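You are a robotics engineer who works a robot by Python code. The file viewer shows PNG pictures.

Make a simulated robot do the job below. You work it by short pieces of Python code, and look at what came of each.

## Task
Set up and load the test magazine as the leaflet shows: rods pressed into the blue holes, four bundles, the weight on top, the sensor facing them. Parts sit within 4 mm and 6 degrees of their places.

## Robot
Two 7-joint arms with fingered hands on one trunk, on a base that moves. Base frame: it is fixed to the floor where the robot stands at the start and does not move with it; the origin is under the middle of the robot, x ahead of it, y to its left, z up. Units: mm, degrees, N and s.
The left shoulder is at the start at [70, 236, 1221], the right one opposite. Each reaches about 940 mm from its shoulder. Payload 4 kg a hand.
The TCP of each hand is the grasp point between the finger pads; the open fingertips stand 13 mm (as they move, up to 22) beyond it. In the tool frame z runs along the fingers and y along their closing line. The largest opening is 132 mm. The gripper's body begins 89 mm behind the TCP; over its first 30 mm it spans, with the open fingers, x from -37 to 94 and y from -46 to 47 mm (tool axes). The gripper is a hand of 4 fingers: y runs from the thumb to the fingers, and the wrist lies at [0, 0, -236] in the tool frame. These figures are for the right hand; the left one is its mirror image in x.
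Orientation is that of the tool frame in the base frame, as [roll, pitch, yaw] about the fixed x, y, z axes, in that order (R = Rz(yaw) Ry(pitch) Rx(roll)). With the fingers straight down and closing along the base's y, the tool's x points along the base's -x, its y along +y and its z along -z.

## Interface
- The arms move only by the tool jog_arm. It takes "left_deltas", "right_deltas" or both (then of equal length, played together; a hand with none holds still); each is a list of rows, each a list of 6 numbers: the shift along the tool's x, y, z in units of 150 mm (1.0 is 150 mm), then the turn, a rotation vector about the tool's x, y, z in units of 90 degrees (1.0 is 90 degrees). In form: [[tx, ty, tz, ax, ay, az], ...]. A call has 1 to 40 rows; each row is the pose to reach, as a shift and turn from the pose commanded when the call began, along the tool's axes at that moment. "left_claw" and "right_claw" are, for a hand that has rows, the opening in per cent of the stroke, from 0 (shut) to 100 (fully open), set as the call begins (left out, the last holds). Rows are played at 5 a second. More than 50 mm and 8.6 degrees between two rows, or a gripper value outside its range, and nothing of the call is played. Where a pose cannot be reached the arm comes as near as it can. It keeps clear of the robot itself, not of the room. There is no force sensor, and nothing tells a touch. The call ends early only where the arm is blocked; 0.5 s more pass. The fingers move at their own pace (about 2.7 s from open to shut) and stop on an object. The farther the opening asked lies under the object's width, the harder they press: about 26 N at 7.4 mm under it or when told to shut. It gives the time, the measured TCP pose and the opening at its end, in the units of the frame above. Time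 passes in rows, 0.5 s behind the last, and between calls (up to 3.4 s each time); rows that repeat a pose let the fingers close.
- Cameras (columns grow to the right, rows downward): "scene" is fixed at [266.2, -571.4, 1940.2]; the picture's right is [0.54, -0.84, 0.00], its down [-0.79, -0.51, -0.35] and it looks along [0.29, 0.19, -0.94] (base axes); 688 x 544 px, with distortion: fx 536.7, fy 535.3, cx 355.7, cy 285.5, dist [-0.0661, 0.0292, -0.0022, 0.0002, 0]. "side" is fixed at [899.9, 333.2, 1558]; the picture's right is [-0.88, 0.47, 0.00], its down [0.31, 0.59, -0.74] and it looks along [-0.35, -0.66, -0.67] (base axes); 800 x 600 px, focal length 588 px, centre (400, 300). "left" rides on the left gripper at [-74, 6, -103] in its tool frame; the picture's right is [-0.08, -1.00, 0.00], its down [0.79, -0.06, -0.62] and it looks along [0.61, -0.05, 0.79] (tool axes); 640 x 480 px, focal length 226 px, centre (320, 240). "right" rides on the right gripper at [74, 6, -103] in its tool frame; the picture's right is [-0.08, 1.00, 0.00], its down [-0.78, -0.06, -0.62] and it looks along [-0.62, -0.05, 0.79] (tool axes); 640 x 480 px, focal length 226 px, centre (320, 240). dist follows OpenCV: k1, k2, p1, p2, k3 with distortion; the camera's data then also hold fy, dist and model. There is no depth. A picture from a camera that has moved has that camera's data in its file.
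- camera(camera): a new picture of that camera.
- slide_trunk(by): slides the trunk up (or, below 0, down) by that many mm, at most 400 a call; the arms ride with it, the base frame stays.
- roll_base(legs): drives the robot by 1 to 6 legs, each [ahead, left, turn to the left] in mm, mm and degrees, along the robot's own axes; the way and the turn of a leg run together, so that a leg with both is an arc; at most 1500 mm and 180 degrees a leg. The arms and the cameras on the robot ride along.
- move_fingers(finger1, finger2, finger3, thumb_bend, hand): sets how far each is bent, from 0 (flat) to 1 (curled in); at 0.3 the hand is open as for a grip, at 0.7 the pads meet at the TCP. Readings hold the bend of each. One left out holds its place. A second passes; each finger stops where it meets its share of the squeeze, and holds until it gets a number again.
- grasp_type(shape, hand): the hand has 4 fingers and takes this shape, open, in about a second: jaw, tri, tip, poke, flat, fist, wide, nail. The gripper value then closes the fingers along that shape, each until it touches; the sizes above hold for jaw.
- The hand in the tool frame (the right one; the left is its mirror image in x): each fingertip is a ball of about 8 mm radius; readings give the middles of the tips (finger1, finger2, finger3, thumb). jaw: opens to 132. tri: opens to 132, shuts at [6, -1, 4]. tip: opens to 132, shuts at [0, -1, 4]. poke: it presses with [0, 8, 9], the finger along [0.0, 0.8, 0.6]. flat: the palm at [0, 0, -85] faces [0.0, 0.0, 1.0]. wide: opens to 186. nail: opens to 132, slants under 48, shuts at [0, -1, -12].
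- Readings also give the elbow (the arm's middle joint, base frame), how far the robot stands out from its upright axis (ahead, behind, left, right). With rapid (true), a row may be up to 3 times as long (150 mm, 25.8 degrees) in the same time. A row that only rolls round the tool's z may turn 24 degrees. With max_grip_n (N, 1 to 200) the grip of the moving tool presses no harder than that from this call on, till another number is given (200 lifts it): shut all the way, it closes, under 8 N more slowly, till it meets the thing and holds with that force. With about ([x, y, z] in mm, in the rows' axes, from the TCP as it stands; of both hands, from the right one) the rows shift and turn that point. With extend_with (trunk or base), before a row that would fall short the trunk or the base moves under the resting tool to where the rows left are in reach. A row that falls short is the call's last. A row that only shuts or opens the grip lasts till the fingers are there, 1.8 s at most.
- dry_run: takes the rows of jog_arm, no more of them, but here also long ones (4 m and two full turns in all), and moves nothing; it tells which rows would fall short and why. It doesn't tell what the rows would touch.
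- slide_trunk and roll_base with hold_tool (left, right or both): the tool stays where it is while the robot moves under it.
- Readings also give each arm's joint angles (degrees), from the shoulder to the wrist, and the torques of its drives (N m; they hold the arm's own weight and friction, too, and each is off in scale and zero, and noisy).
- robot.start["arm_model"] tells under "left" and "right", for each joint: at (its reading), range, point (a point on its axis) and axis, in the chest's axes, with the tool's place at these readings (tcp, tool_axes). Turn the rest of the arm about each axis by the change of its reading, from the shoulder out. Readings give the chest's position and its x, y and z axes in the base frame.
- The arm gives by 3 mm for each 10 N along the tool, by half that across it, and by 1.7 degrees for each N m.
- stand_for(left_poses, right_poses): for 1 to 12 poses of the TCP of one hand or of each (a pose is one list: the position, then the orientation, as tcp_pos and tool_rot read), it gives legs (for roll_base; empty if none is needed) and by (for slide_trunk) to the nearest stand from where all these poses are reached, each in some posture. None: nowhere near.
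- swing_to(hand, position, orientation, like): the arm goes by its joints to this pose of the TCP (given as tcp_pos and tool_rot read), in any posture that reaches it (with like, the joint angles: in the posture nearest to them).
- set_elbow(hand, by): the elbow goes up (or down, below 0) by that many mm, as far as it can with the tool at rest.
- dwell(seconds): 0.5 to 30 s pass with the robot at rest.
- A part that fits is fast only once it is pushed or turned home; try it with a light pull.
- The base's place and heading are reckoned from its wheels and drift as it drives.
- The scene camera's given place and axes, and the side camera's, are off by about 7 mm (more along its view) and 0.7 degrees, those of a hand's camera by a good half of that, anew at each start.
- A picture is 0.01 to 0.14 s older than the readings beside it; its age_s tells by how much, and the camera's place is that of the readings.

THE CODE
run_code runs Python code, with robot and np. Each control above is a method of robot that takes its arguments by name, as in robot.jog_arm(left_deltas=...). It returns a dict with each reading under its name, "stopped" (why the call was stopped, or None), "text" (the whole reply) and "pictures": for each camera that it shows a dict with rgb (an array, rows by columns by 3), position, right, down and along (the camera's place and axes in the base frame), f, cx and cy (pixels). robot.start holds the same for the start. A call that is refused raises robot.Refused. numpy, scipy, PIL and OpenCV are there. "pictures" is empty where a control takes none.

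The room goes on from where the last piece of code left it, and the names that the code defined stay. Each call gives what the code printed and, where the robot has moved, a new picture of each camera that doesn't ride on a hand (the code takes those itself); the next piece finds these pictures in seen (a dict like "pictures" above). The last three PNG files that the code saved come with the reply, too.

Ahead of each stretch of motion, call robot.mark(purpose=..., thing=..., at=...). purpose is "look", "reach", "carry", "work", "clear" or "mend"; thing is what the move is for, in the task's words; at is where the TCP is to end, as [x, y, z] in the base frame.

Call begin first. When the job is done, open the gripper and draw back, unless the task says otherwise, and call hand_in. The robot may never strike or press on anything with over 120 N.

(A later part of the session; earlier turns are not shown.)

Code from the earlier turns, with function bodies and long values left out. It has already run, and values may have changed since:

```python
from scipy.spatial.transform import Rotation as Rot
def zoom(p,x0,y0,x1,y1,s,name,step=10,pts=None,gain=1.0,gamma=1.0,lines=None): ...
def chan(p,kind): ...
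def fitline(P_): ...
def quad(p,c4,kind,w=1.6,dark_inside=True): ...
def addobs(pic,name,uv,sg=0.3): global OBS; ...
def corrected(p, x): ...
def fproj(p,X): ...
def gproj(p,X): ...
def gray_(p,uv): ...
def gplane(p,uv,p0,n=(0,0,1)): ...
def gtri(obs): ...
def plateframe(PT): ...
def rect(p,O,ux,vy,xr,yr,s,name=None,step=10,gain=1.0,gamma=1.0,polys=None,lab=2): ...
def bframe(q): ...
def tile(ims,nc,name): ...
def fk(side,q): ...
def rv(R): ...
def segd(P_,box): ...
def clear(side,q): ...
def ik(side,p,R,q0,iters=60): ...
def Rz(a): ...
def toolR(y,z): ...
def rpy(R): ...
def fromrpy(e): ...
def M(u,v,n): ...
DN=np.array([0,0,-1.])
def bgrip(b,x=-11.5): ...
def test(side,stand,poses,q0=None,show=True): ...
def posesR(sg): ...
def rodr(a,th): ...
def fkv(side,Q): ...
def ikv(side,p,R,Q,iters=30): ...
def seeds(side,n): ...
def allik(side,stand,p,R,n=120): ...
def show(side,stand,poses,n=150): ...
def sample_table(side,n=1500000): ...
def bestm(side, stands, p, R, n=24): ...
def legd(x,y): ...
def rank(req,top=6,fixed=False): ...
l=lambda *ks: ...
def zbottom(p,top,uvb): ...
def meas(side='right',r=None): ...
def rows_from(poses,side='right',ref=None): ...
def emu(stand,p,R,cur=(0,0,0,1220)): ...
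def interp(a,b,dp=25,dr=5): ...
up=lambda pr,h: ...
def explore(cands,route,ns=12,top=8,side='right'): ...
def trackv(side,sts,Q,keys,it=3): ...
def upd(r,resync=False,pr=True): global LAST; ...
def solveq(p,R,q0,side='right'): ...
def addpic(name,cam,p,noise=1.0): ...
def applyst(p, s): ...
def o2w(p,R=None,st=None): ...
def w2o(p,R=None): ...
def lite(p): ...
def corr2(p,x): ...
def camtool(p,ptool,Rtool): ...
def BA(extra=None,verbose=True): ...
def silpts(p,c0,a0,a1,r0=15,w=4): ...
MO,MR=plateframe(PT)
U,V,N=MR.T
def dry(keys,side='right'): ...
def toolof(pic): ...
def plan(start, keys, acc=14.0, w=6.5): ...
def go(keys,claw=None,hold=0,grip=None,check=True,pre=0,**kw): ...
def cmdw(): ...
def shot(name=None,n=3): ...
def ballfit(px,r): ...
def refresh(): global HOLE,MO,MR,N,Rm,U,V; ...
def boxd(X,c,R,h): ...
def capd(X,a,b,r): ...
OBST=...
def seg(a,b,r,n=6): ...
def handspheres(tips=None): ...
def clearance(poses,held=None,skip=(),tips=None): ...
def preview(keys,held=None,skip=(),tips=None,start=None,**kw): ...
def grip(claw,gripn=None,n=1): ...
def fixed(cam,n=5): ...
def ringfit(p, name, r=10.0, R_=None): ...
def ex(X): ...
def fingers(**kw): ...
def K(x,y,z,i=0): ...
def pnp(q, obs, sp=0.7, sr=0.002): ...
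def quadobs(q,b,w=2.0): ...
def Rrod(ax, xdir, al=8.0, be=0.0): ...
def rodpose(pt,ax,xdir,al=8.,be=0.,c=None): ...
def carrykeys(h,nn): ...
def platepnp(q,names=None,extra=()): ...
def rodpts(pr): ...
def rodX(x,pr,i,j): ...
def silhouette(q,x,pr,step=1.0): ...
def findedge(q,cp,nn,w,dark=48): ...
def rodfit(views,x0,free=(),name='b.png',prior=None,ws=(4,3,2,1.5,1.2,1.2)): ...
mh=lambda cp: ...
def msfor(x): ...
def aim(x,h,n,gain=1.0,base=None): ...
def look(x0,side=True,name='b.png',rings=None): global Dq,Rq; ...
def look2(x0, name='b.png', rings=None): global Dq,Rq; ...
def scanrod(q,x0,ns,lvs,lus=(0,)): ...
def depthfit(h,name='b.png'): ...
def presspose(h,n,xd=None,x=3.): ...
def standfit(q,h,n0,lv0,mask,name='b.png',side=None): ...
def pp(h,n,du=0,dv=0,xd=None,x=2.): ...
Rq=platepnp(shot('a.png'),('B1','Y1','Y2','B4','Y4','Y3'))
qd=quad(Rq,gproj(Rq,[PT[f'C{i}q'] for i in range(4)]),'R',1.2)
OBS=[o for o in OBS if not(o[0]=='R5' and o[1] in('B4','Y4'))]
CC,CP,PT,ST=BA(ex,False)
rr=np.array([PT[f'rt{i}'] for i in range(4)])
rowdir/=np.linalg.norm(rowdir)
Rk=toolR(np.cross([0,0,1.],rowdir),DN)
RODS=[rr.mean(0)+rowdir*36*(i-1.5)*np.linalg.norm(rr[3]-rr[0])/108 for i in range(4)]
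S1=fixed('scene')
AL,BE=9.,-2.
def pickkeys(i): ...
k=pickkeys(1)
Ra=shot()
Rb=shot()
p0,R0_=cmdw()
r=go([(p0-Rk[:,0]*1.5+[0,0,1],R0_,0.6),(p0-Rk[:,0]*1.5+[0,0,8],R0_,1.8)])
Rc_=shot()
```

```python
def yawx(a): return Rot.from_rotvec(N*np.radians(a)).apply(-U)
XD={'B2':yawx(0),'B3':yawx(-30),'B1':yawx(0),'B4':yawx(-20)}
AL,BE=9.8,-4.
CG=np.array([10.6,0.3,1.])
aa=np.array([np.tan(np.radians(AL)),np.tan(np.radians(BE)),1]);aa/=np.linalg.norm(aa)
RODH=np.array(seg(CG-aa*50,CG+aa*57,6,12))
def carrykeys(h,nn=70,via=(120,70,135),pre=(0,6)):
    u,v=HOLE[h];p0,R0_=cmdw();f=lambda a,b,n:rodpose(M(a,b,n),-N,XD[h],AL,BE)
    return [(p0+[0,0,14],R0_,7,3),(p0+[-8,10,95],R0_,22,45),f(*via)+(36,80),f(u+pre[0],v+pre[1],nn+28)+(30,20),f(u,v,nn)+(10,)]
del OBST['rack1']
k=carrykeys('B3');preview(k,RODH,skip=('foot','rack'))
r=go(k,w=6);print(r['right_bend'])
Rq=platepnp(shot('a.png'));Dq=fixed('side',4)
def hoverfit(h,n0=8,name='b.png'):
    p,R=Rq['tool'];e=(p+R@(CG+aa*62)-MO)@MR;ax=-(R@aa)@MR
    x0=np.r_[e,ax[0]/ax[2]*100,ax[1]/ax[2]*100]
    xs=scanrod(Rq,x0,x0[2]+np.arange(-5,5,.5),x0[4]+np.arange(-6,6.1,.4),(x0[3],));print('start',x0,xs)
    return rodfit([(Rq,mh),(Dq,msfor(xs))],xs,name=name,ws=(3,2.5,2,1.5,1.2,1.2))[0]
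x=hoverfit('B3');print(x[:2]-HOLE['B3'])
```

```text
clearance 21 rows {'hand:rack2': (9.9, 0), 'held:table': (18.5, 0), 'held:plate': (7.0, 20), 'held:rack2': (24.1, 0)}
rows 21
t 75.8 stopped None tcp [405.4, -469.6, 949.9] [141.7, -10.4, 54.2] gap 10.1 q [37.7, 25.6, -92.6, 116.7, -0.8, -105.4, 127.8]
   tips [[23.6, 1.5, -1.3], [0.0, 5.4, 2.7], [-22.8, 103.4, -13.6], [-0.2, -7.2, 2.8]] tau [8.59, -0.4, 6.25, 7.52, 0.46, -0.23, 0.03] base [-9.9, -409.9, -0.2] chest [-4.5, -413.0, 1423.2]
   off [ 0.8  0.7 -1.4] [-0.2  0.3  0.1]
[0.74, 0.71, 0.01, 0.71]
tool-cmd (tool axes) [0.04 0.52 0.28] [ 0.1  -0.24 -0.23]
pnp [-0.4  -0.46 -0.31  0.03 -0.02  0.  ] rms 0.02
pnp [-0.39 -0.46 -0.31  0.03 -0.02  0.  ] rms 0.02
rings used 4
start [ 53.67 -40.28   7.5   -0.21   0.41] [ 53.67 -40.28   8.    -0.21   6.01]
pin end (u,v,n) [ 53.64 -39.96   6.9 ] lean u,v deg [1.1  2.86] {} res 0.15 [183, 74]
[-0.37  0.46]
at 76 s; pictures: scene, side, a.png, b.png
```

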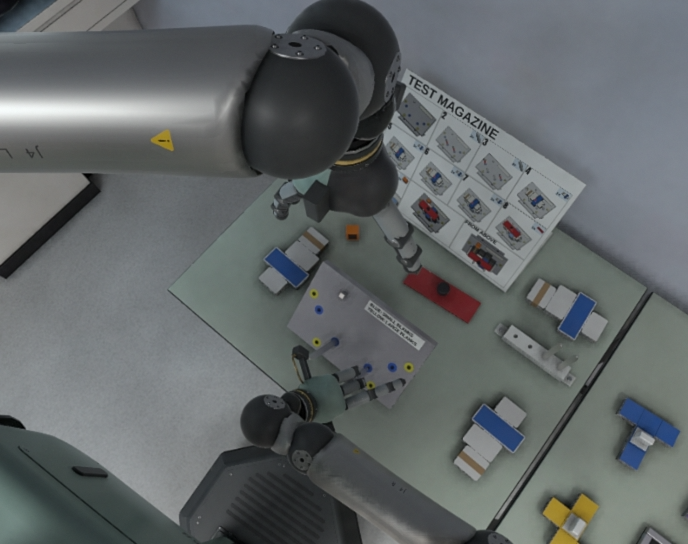

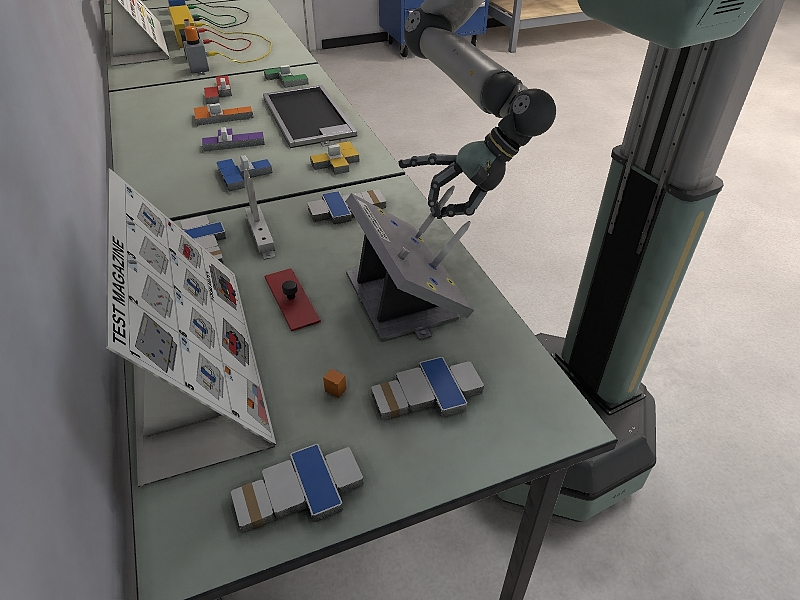

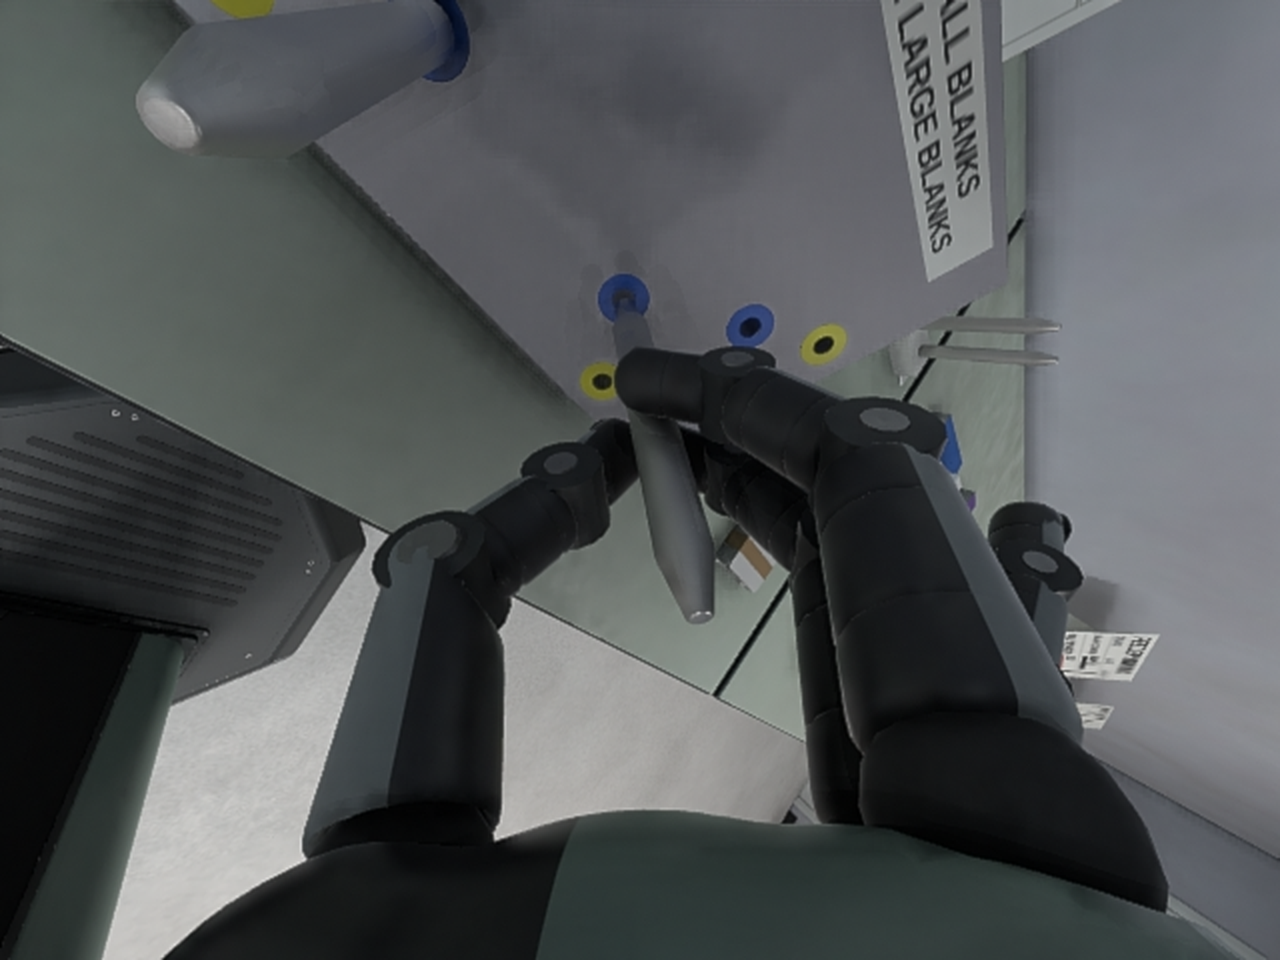

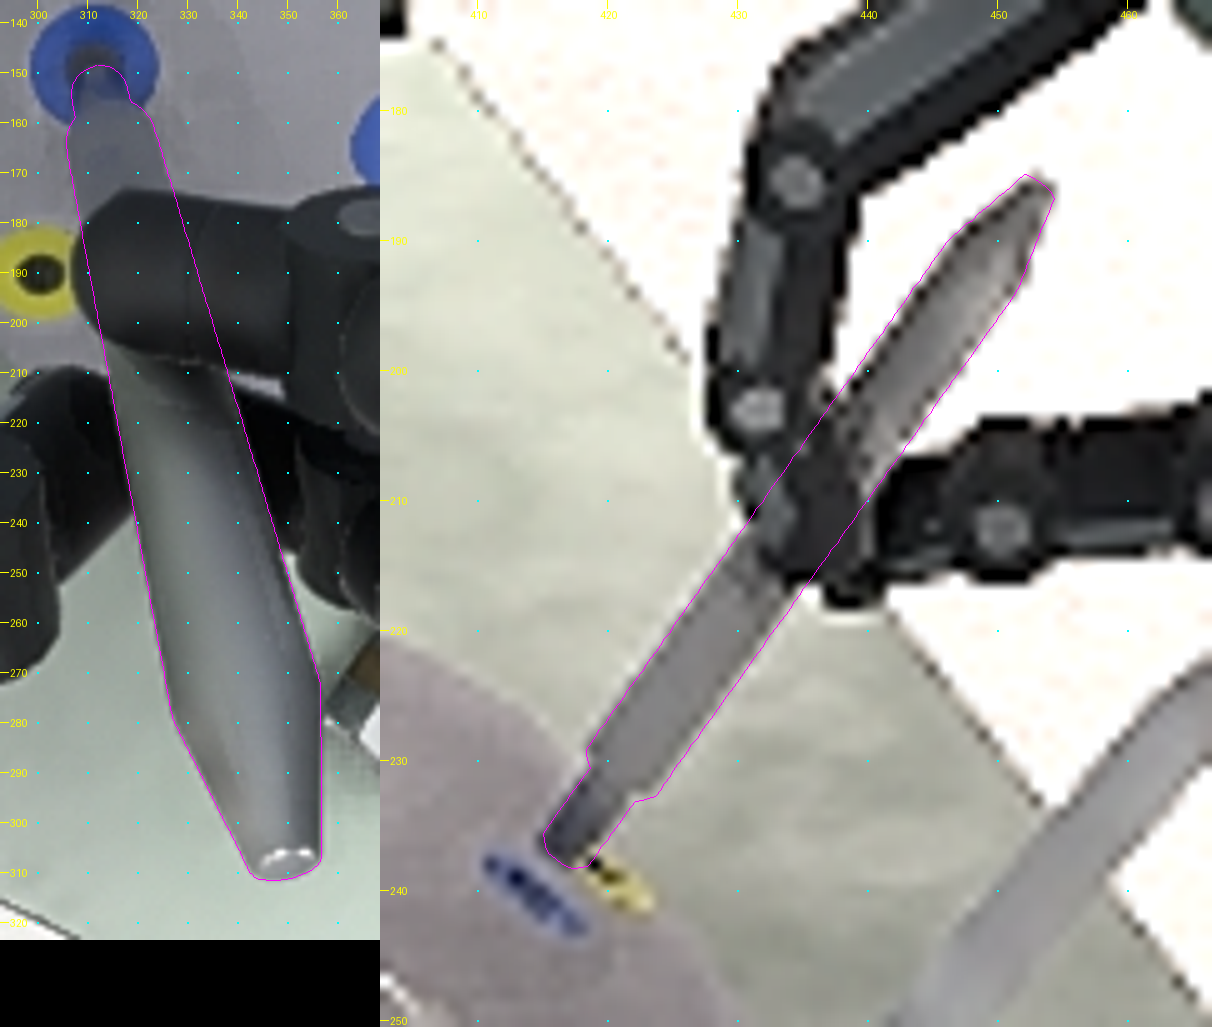

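```python
def insertkeys(x,h):
    d=-(U*x[3]+V*x[4])/100*60
    a=lambda n,f:(aim(x,h,n,0)[0]+d*f,cmdw()[1])
    return [a(2,0)+(3,1),a(-3,0)+(2.5,1),a(-7,1)+(2.5,1),a(-13,1)+(2.5,)]
robot.mark(purpose='work',thing='press the second rod into the lower right blue hole',at=w2o(presspose('B3',11)[0]).tolist())
r=go(insertkeys(x,'B3'));print(r['right_bend'])
Rq=platepnp(shot('a.png'));Dq=fixed('side',4)
x=depthfit('B3');print(x[:2]-HOLE['B3'],'hand-cmd',(Rq['tool'][0]-cmdw()[0])@MR)
```

```text
rows 8
t 77.9 stopped None tcp [411.2, -469.8, 936.7] [141.4, -11.0, 54.3] gap 9.1 q [38.4, 25.5, -93.7, 113.9, -0.8, -102.3, 129.1]
   tips [[22.8, 2.0, -0.4], [0.4, 7.6, 3.2], [-22.8, 103.4, -13.6], [-0.1, -5.0, 2.2]] tau [9.32, 1.74, 6.25, 3.62, 0.38, -0.05, 0.04] base [-10.0, -409.9, -0.2] chest [-6.1, -412.7, 1423.0]
   off [-3.5  0.8  2.9] [ 0.1 -0.2  0.2]
[0.74, 0.71, 0.01, 0.73]
tool-cmd (tool axes) [-0.53 -0.56 -3.82] [0.03 0.35 0.1 ]
pnp [ 0.35 -0.83 -0.33  0.06  0.03 -0.01] rms 0.02
pnp [ 0.35 -0.84 -0.33  0.05  0.03 -0.  ] rms 0.02
rings used 2
scan [ 54.01 -40.42  -0.5    2.     0.6 ]
pin end (u,v,n) [ 48.   -40.4    1.01] lean u,v deg [ 6.12 -0.24] {} res 0.14 [234, 32]
[-6.    0.02] hand-cmd [-1.01  0.23  3.38]
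at 78 s; pictures: scene, side, a.png, b.png
```

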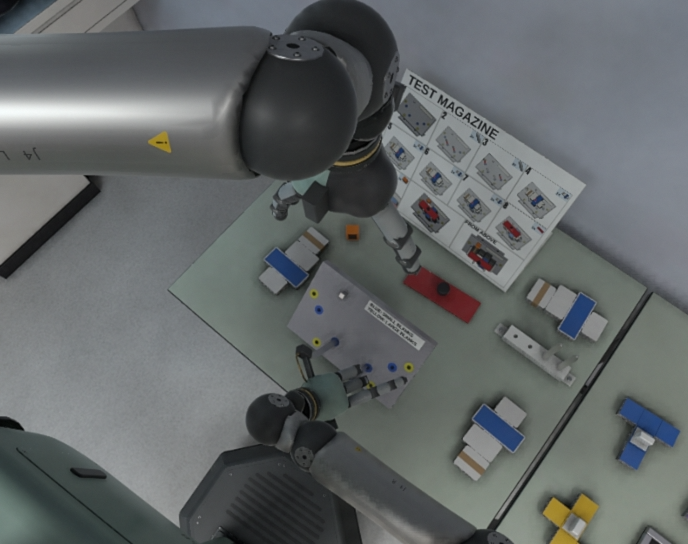

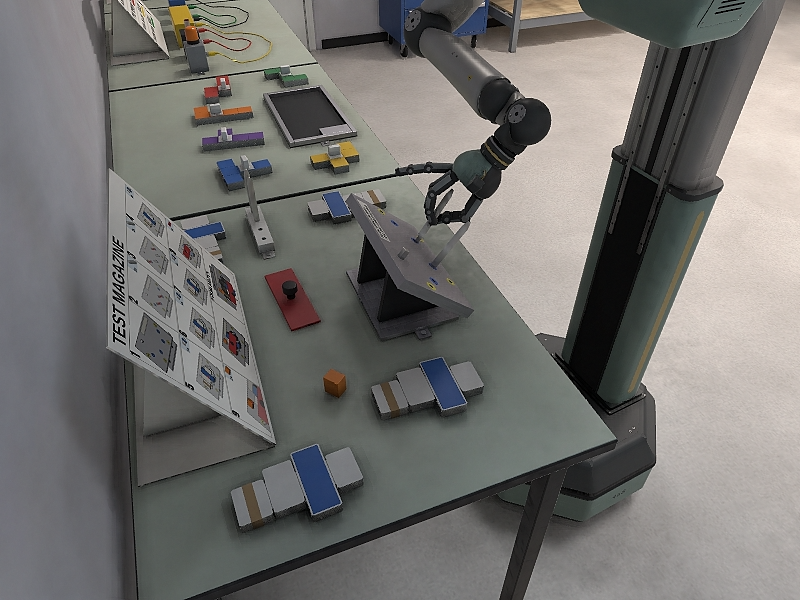

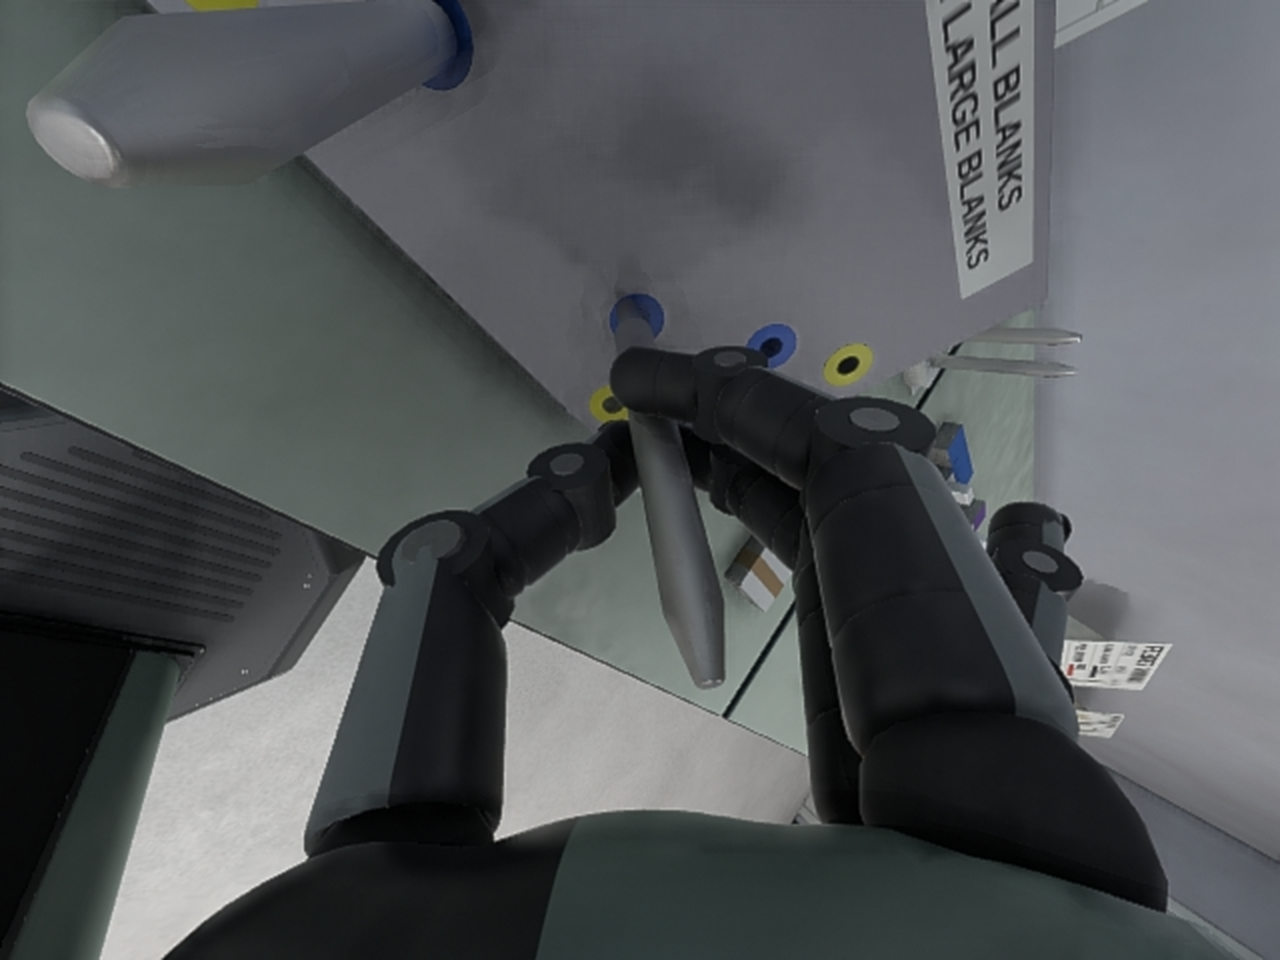

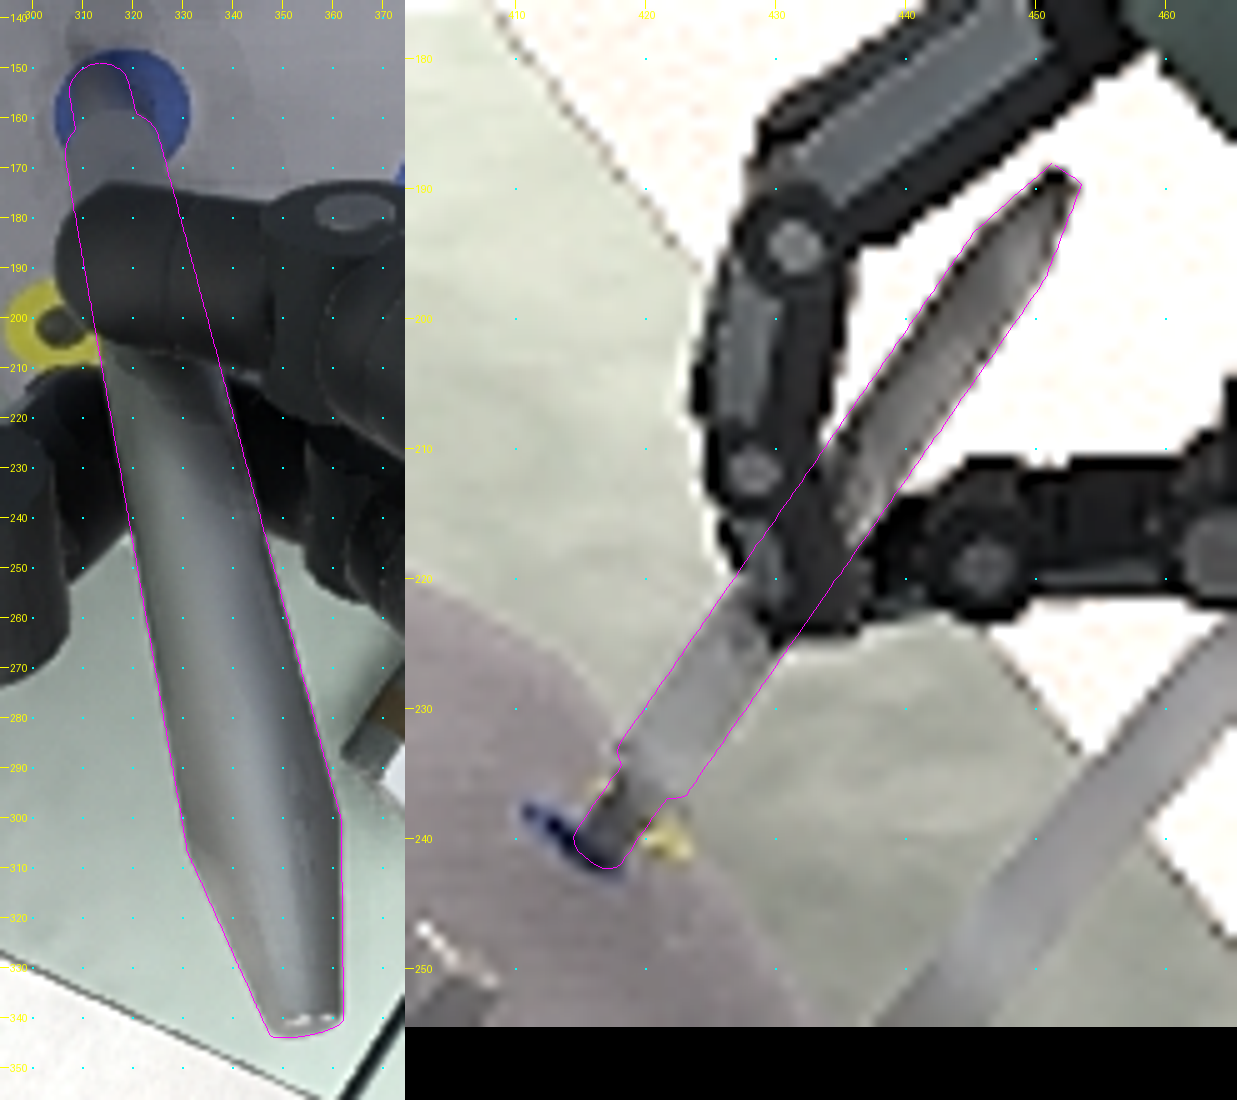

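```python
robot.mark(purpose='mend',thing='second rod, pin beside its hole',at=w2o(aim(x,'B3',6,0)[0]).tolist())
p0,R0_=cmdw();pa=p0+N*3.2   # where the hand really is, under load
k=[(p0+N*7.5,R0_,3,1),aim(x,'B3',4.5,0.7,base=(pa,R0_))+(4,)]
r=go(k);print(r['right_bend'])
Rq=platepnp(shot('a.png'));Dq=fixed('side',4)
xs=scanrod(Rq,[*HOLE['B3'],4.5,2,0],np.arange(-1,9,.5),np.arange(-8,8.1,.4),(0,2,4))
x=rodfit([(Rq,mh),(Dq,msfor(xs))],xs,ws=(4,3,2.5,2,1.5,1.2,1.2))[0];print(x[:2]-HOLE['B3'])
```

```text
rows 5
t 79.9 stopped None tcp [409.3, -471.7, 939.2] [140.0, -7.9, 51.8] gap 9.2 q [37.2, 23.0, -92.4, 112.2, -0.4, -107.6, 127.7]
   tips [[22.8, -2.6, -3.0], [0.6, 3.9, 2.9], [-22.8, 103.4, -13.6], [-0.6, -8.0, 3.2]] tau [8.82, -2.08, 5.95, 6.67, 0.5, -0.21, 0.05] base [-9.9, -409.9, -0.2] chest [-3.8, -413.3, 1423.1]
   off [-0.5  0.3 -0.5] [ 0.1 -0.   0.2]
[0.76, 0.72, 0.01, 0.71]
tool-cmd (tool axes) [-0.07 -0.45  0.41] [ 0.06  0.07 -0.18]
pnp [ 0.3  -0.15 -0.41  0.    0.01  0.07] rms 0.03
pnp [ 0.3  -0.14 -0.41  0.01  0.02  0.06] rms 0.02
rings used 3
pin end (u,v,n) [ 53.97 -37.7    3.46] lean u,v deg [ 0.41 -6.26] {} res 0.13 [252, 63]
[-0.04  2.73]
at 80 s; pictures: scene, side, a.png, b.png
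```

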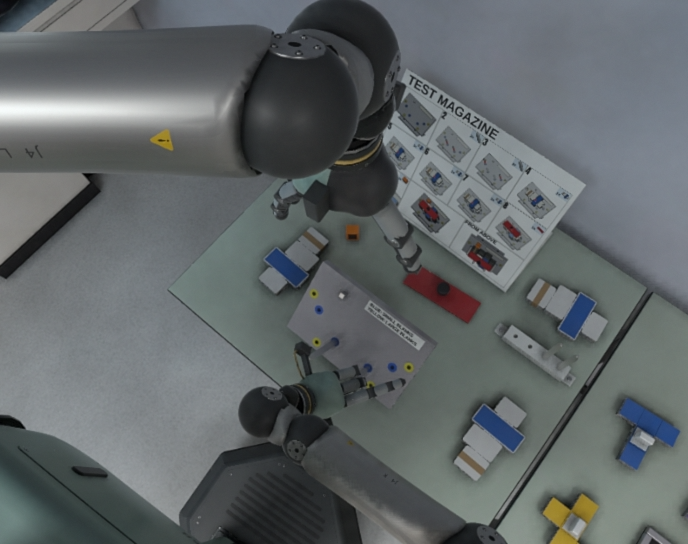

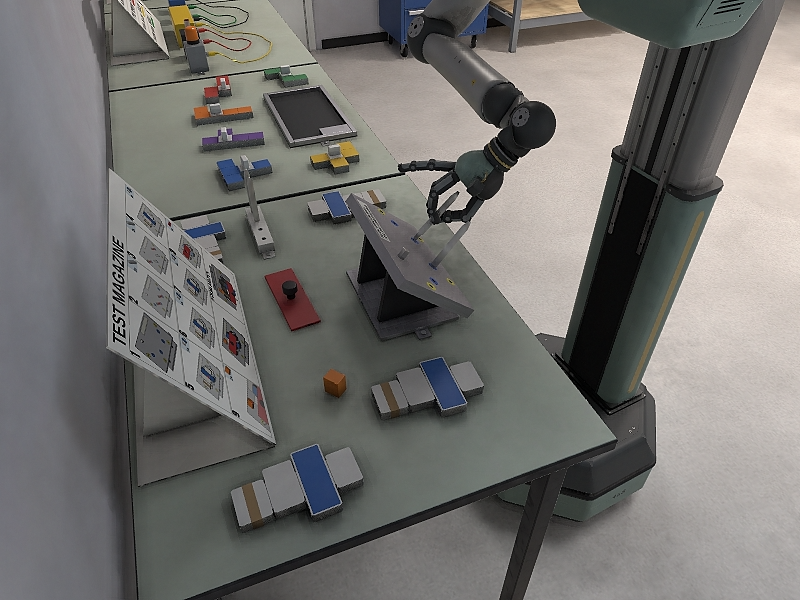

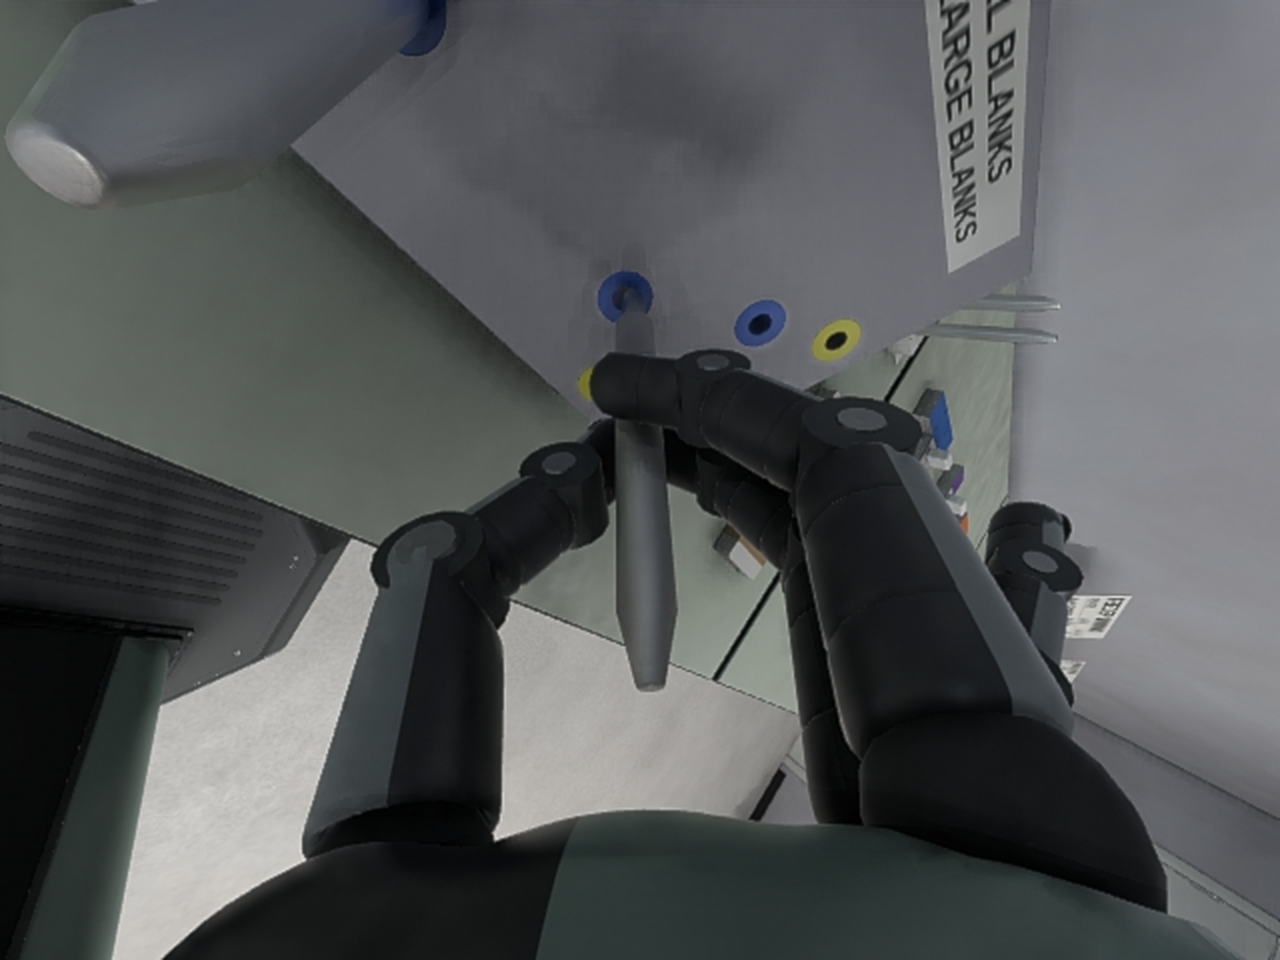

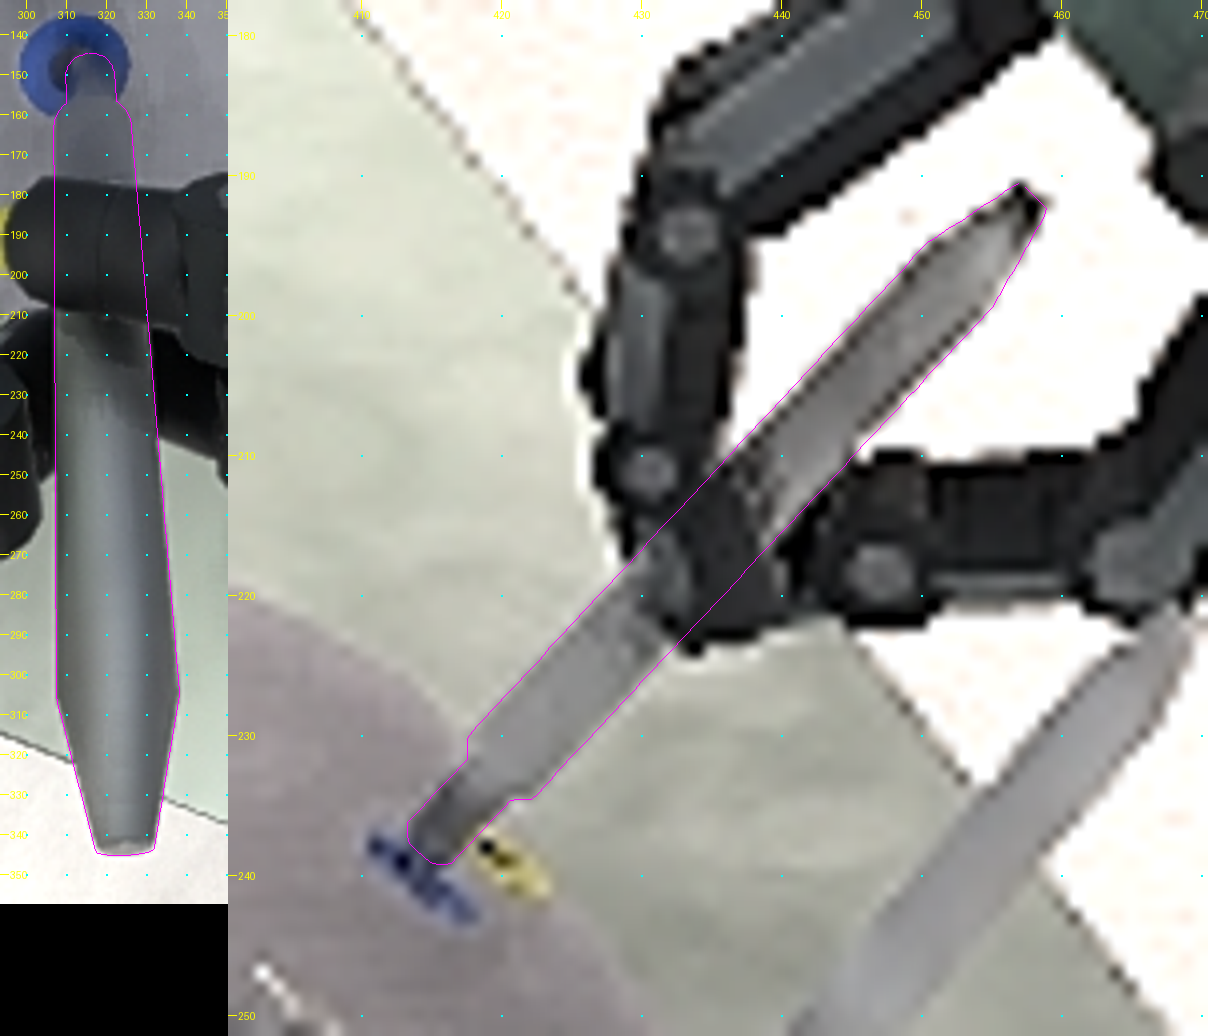

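```python
def refit(x0,lus=(-2,0,2)):
    global Rq,Dq
    Rq=platepnp(shot('a.png'));Dq=fixed('side',4)
    xs=scanrod(Rq,x0,x0[2]+np.arange(-5,5,.5),np.arange(-12,12.1,.4),lus)
    return rodfit([(Rq,mh),(Dq,msfor(xs))],xs,ws=(4,3,2.5,2,1.5,1.2,1.2))[0]
r=go([aim(x,'B3',2.6,0.65)+(4,)]);print(r['right_bend'])
x=refit([*HOLE['B3'],2.6,0,0]);print(x[:2]-HOLE['B3'])
```

```text
rows 2
t 80.8 stopped None tcp [409.8, -471.7, 940.0] [143.2, -5.3, 51.0] gap 9.2 q [32.9, 22.9, -85.7, 112.1, 1.1, -107.8, 119.9]
   tips [[22.8, -2.6, -3.0], [0.6, 3.9, 2.9], [-22.8, 103.4, -13.6], [-0.6, -8.0, 3.2]] tau [8.4, -1.84, 6.29, 7.1, 0.47, -0.15, 0.02] base [-9.9, -409.9, -0.2] chest [-4.0, -413.3, 1423.1]
   off [-1.1  0.2 -0.5] [-0.2  0.1 -0.1]
[0.76, 0.72, 0.01, 0.71]
tool-cmd (tool axes) [-0.54  0.37  0.58] [-0.05 -0.21 -0.09]
pnp [-0.06 -0.03 -0.82  0.01  0.01  0.02] rms 0.04
pnp [-0.07 -0.03 -0.84  0.01  0.01  0.02] rms 0.04
rings used 3
pin end (u,v,n) [ 54.45 -40.08   2.88] lean u,v deg [-0.05 -2.17] {} res 0.15 [260, 64]
[0.44 0.34]
at 81 s; pictures: scene, side, a.png, b.png
```

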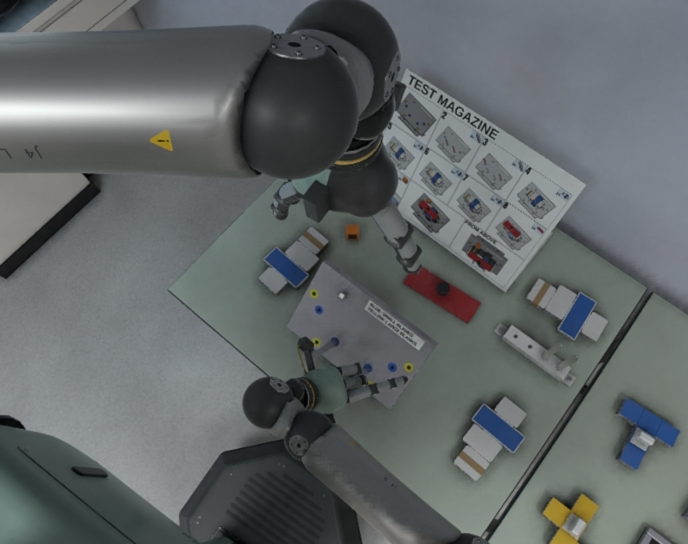

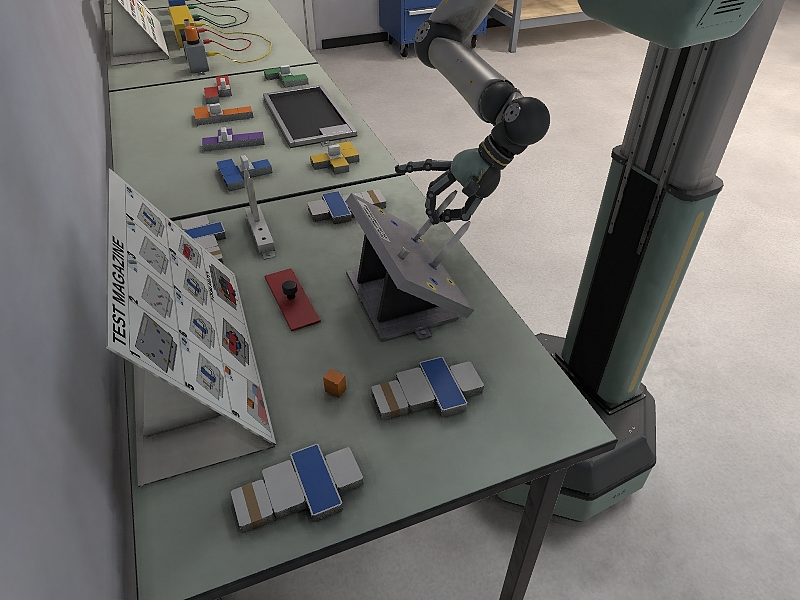

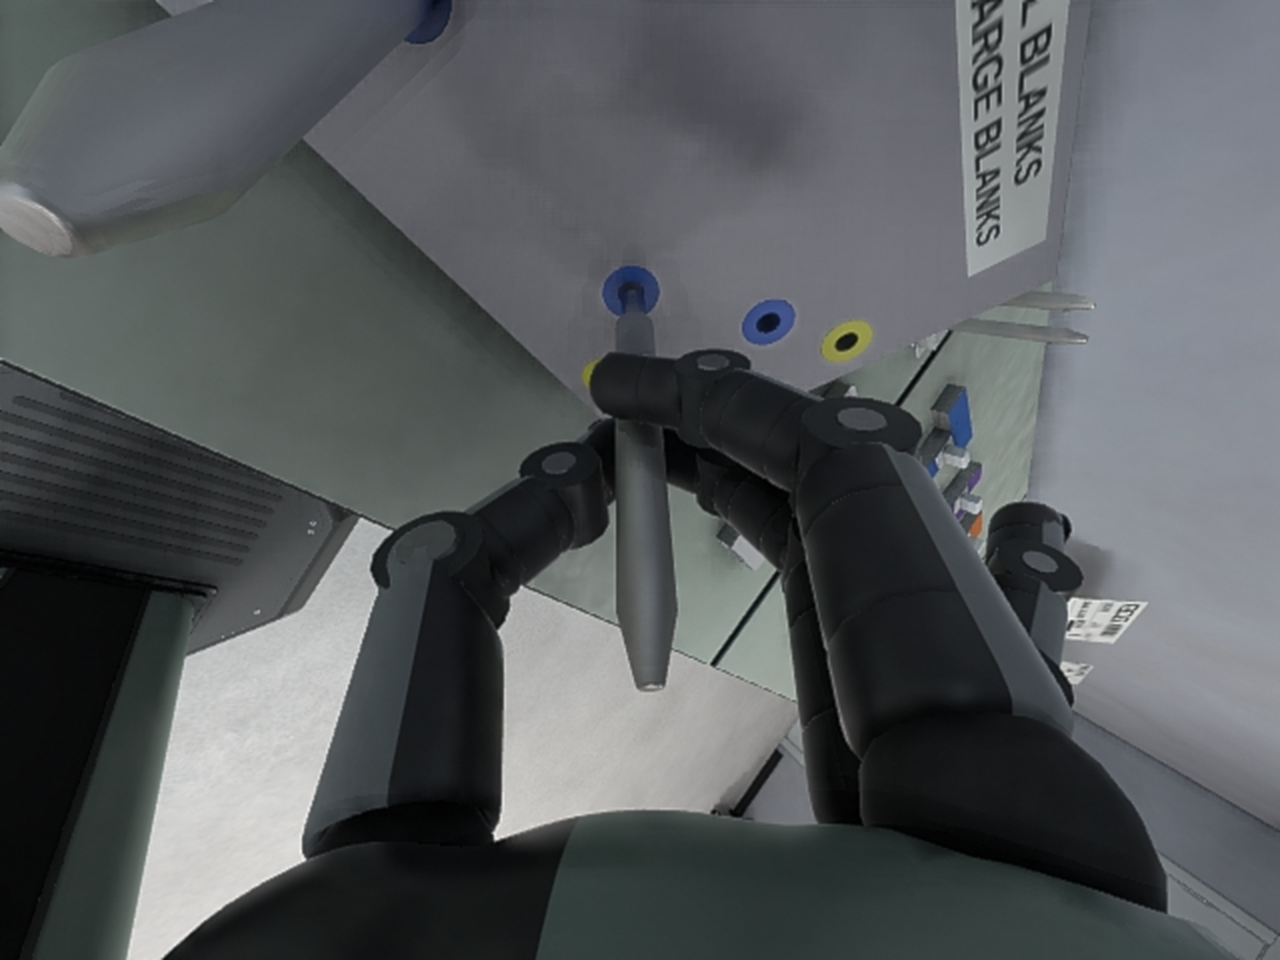

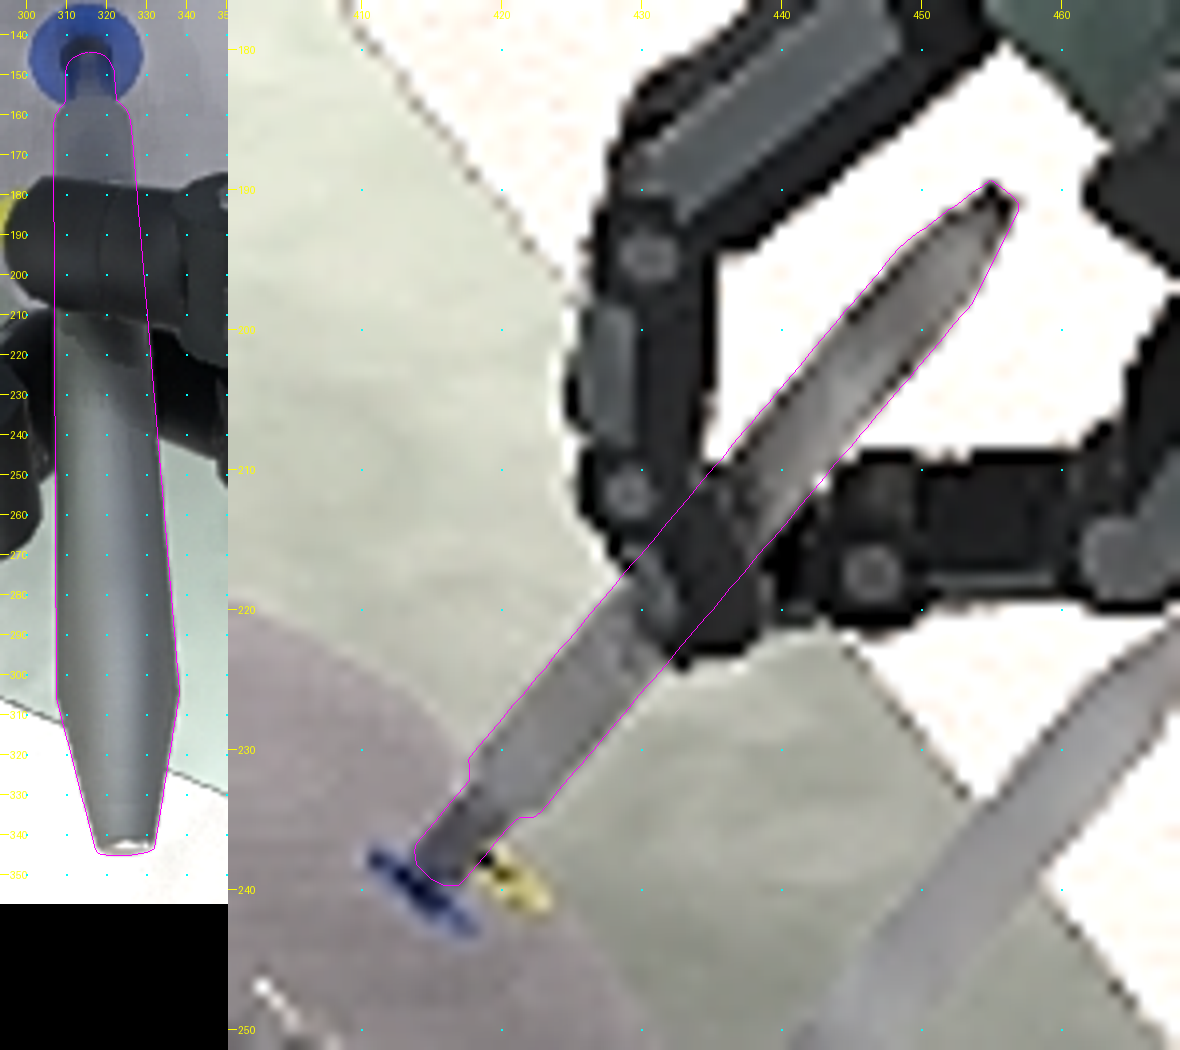

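```python
robot.mark(purpose='work',thing='press the second rod into the lower right blue hole',at=w2o(presspose('B3',11)[0]).tolist())
p0,R0_=cmdw()
r=go([(p0-V*0.3+U*0.1-N*8,R0_,2.8)]);print(r['right_bend'])
Rq=platepnp(shot('a.png'));Dq=fixed('side',4)
x=depthfit('B3');print(x[:2]-HOLE['B3'],'hand-cmd',(Rq['tool'][0]-cmdw()[0])@MR)
```

```text
rows 3
t 81.7 stopped None tcp [415.8, -472.4, 933.8] [143.3, -5.5, 51.0] gap 9.2 q [32.9, 22.7, -85.6, 110.7, 1.2, -106.5, 119.9]
   tips [[22.8, -2.6, -3.0], [0.6, 3.9, 2.9], [-22.8, 103.4, -13.6], [-0.6, -8.0, 3.2]] tau [8.8, -0.33, 5.97, 6.3, 0.48, -0.02, -0.08] base [-9.9, -409.9, -0.2] chest [-4.1, -413.2, 1424.2]
   off [ 0.   0.1 -0.4] [-0.   0.  -0.1]
[0.76, 0.72, 0.01, 0.71]
tool-cmd (tool axes) [ 0.08 -0.3  -0.02] [ 0.03 -0.09  0.04]
pnp [-0.34  0.08 -0.91  0.    0.02 -0.  ] rms 0.03
pnp [-0.35  0.1  -0.9   0.01  0.02 -0.01] rms 0.03
rings used 3
scan [ 54.01 -40.42  -5.     2.    -7.  ]
pin end (u,v,n) [ 53.84 -40.29  -4.09] lean u,v deg [-0.63 -2.93] {} res 0.13 [253, 31]
[-0.16  0.14] hand-cmd [-0.96 -0.14  0.57]
at 82 s; pictures: scene, side, a.png, b.png
```

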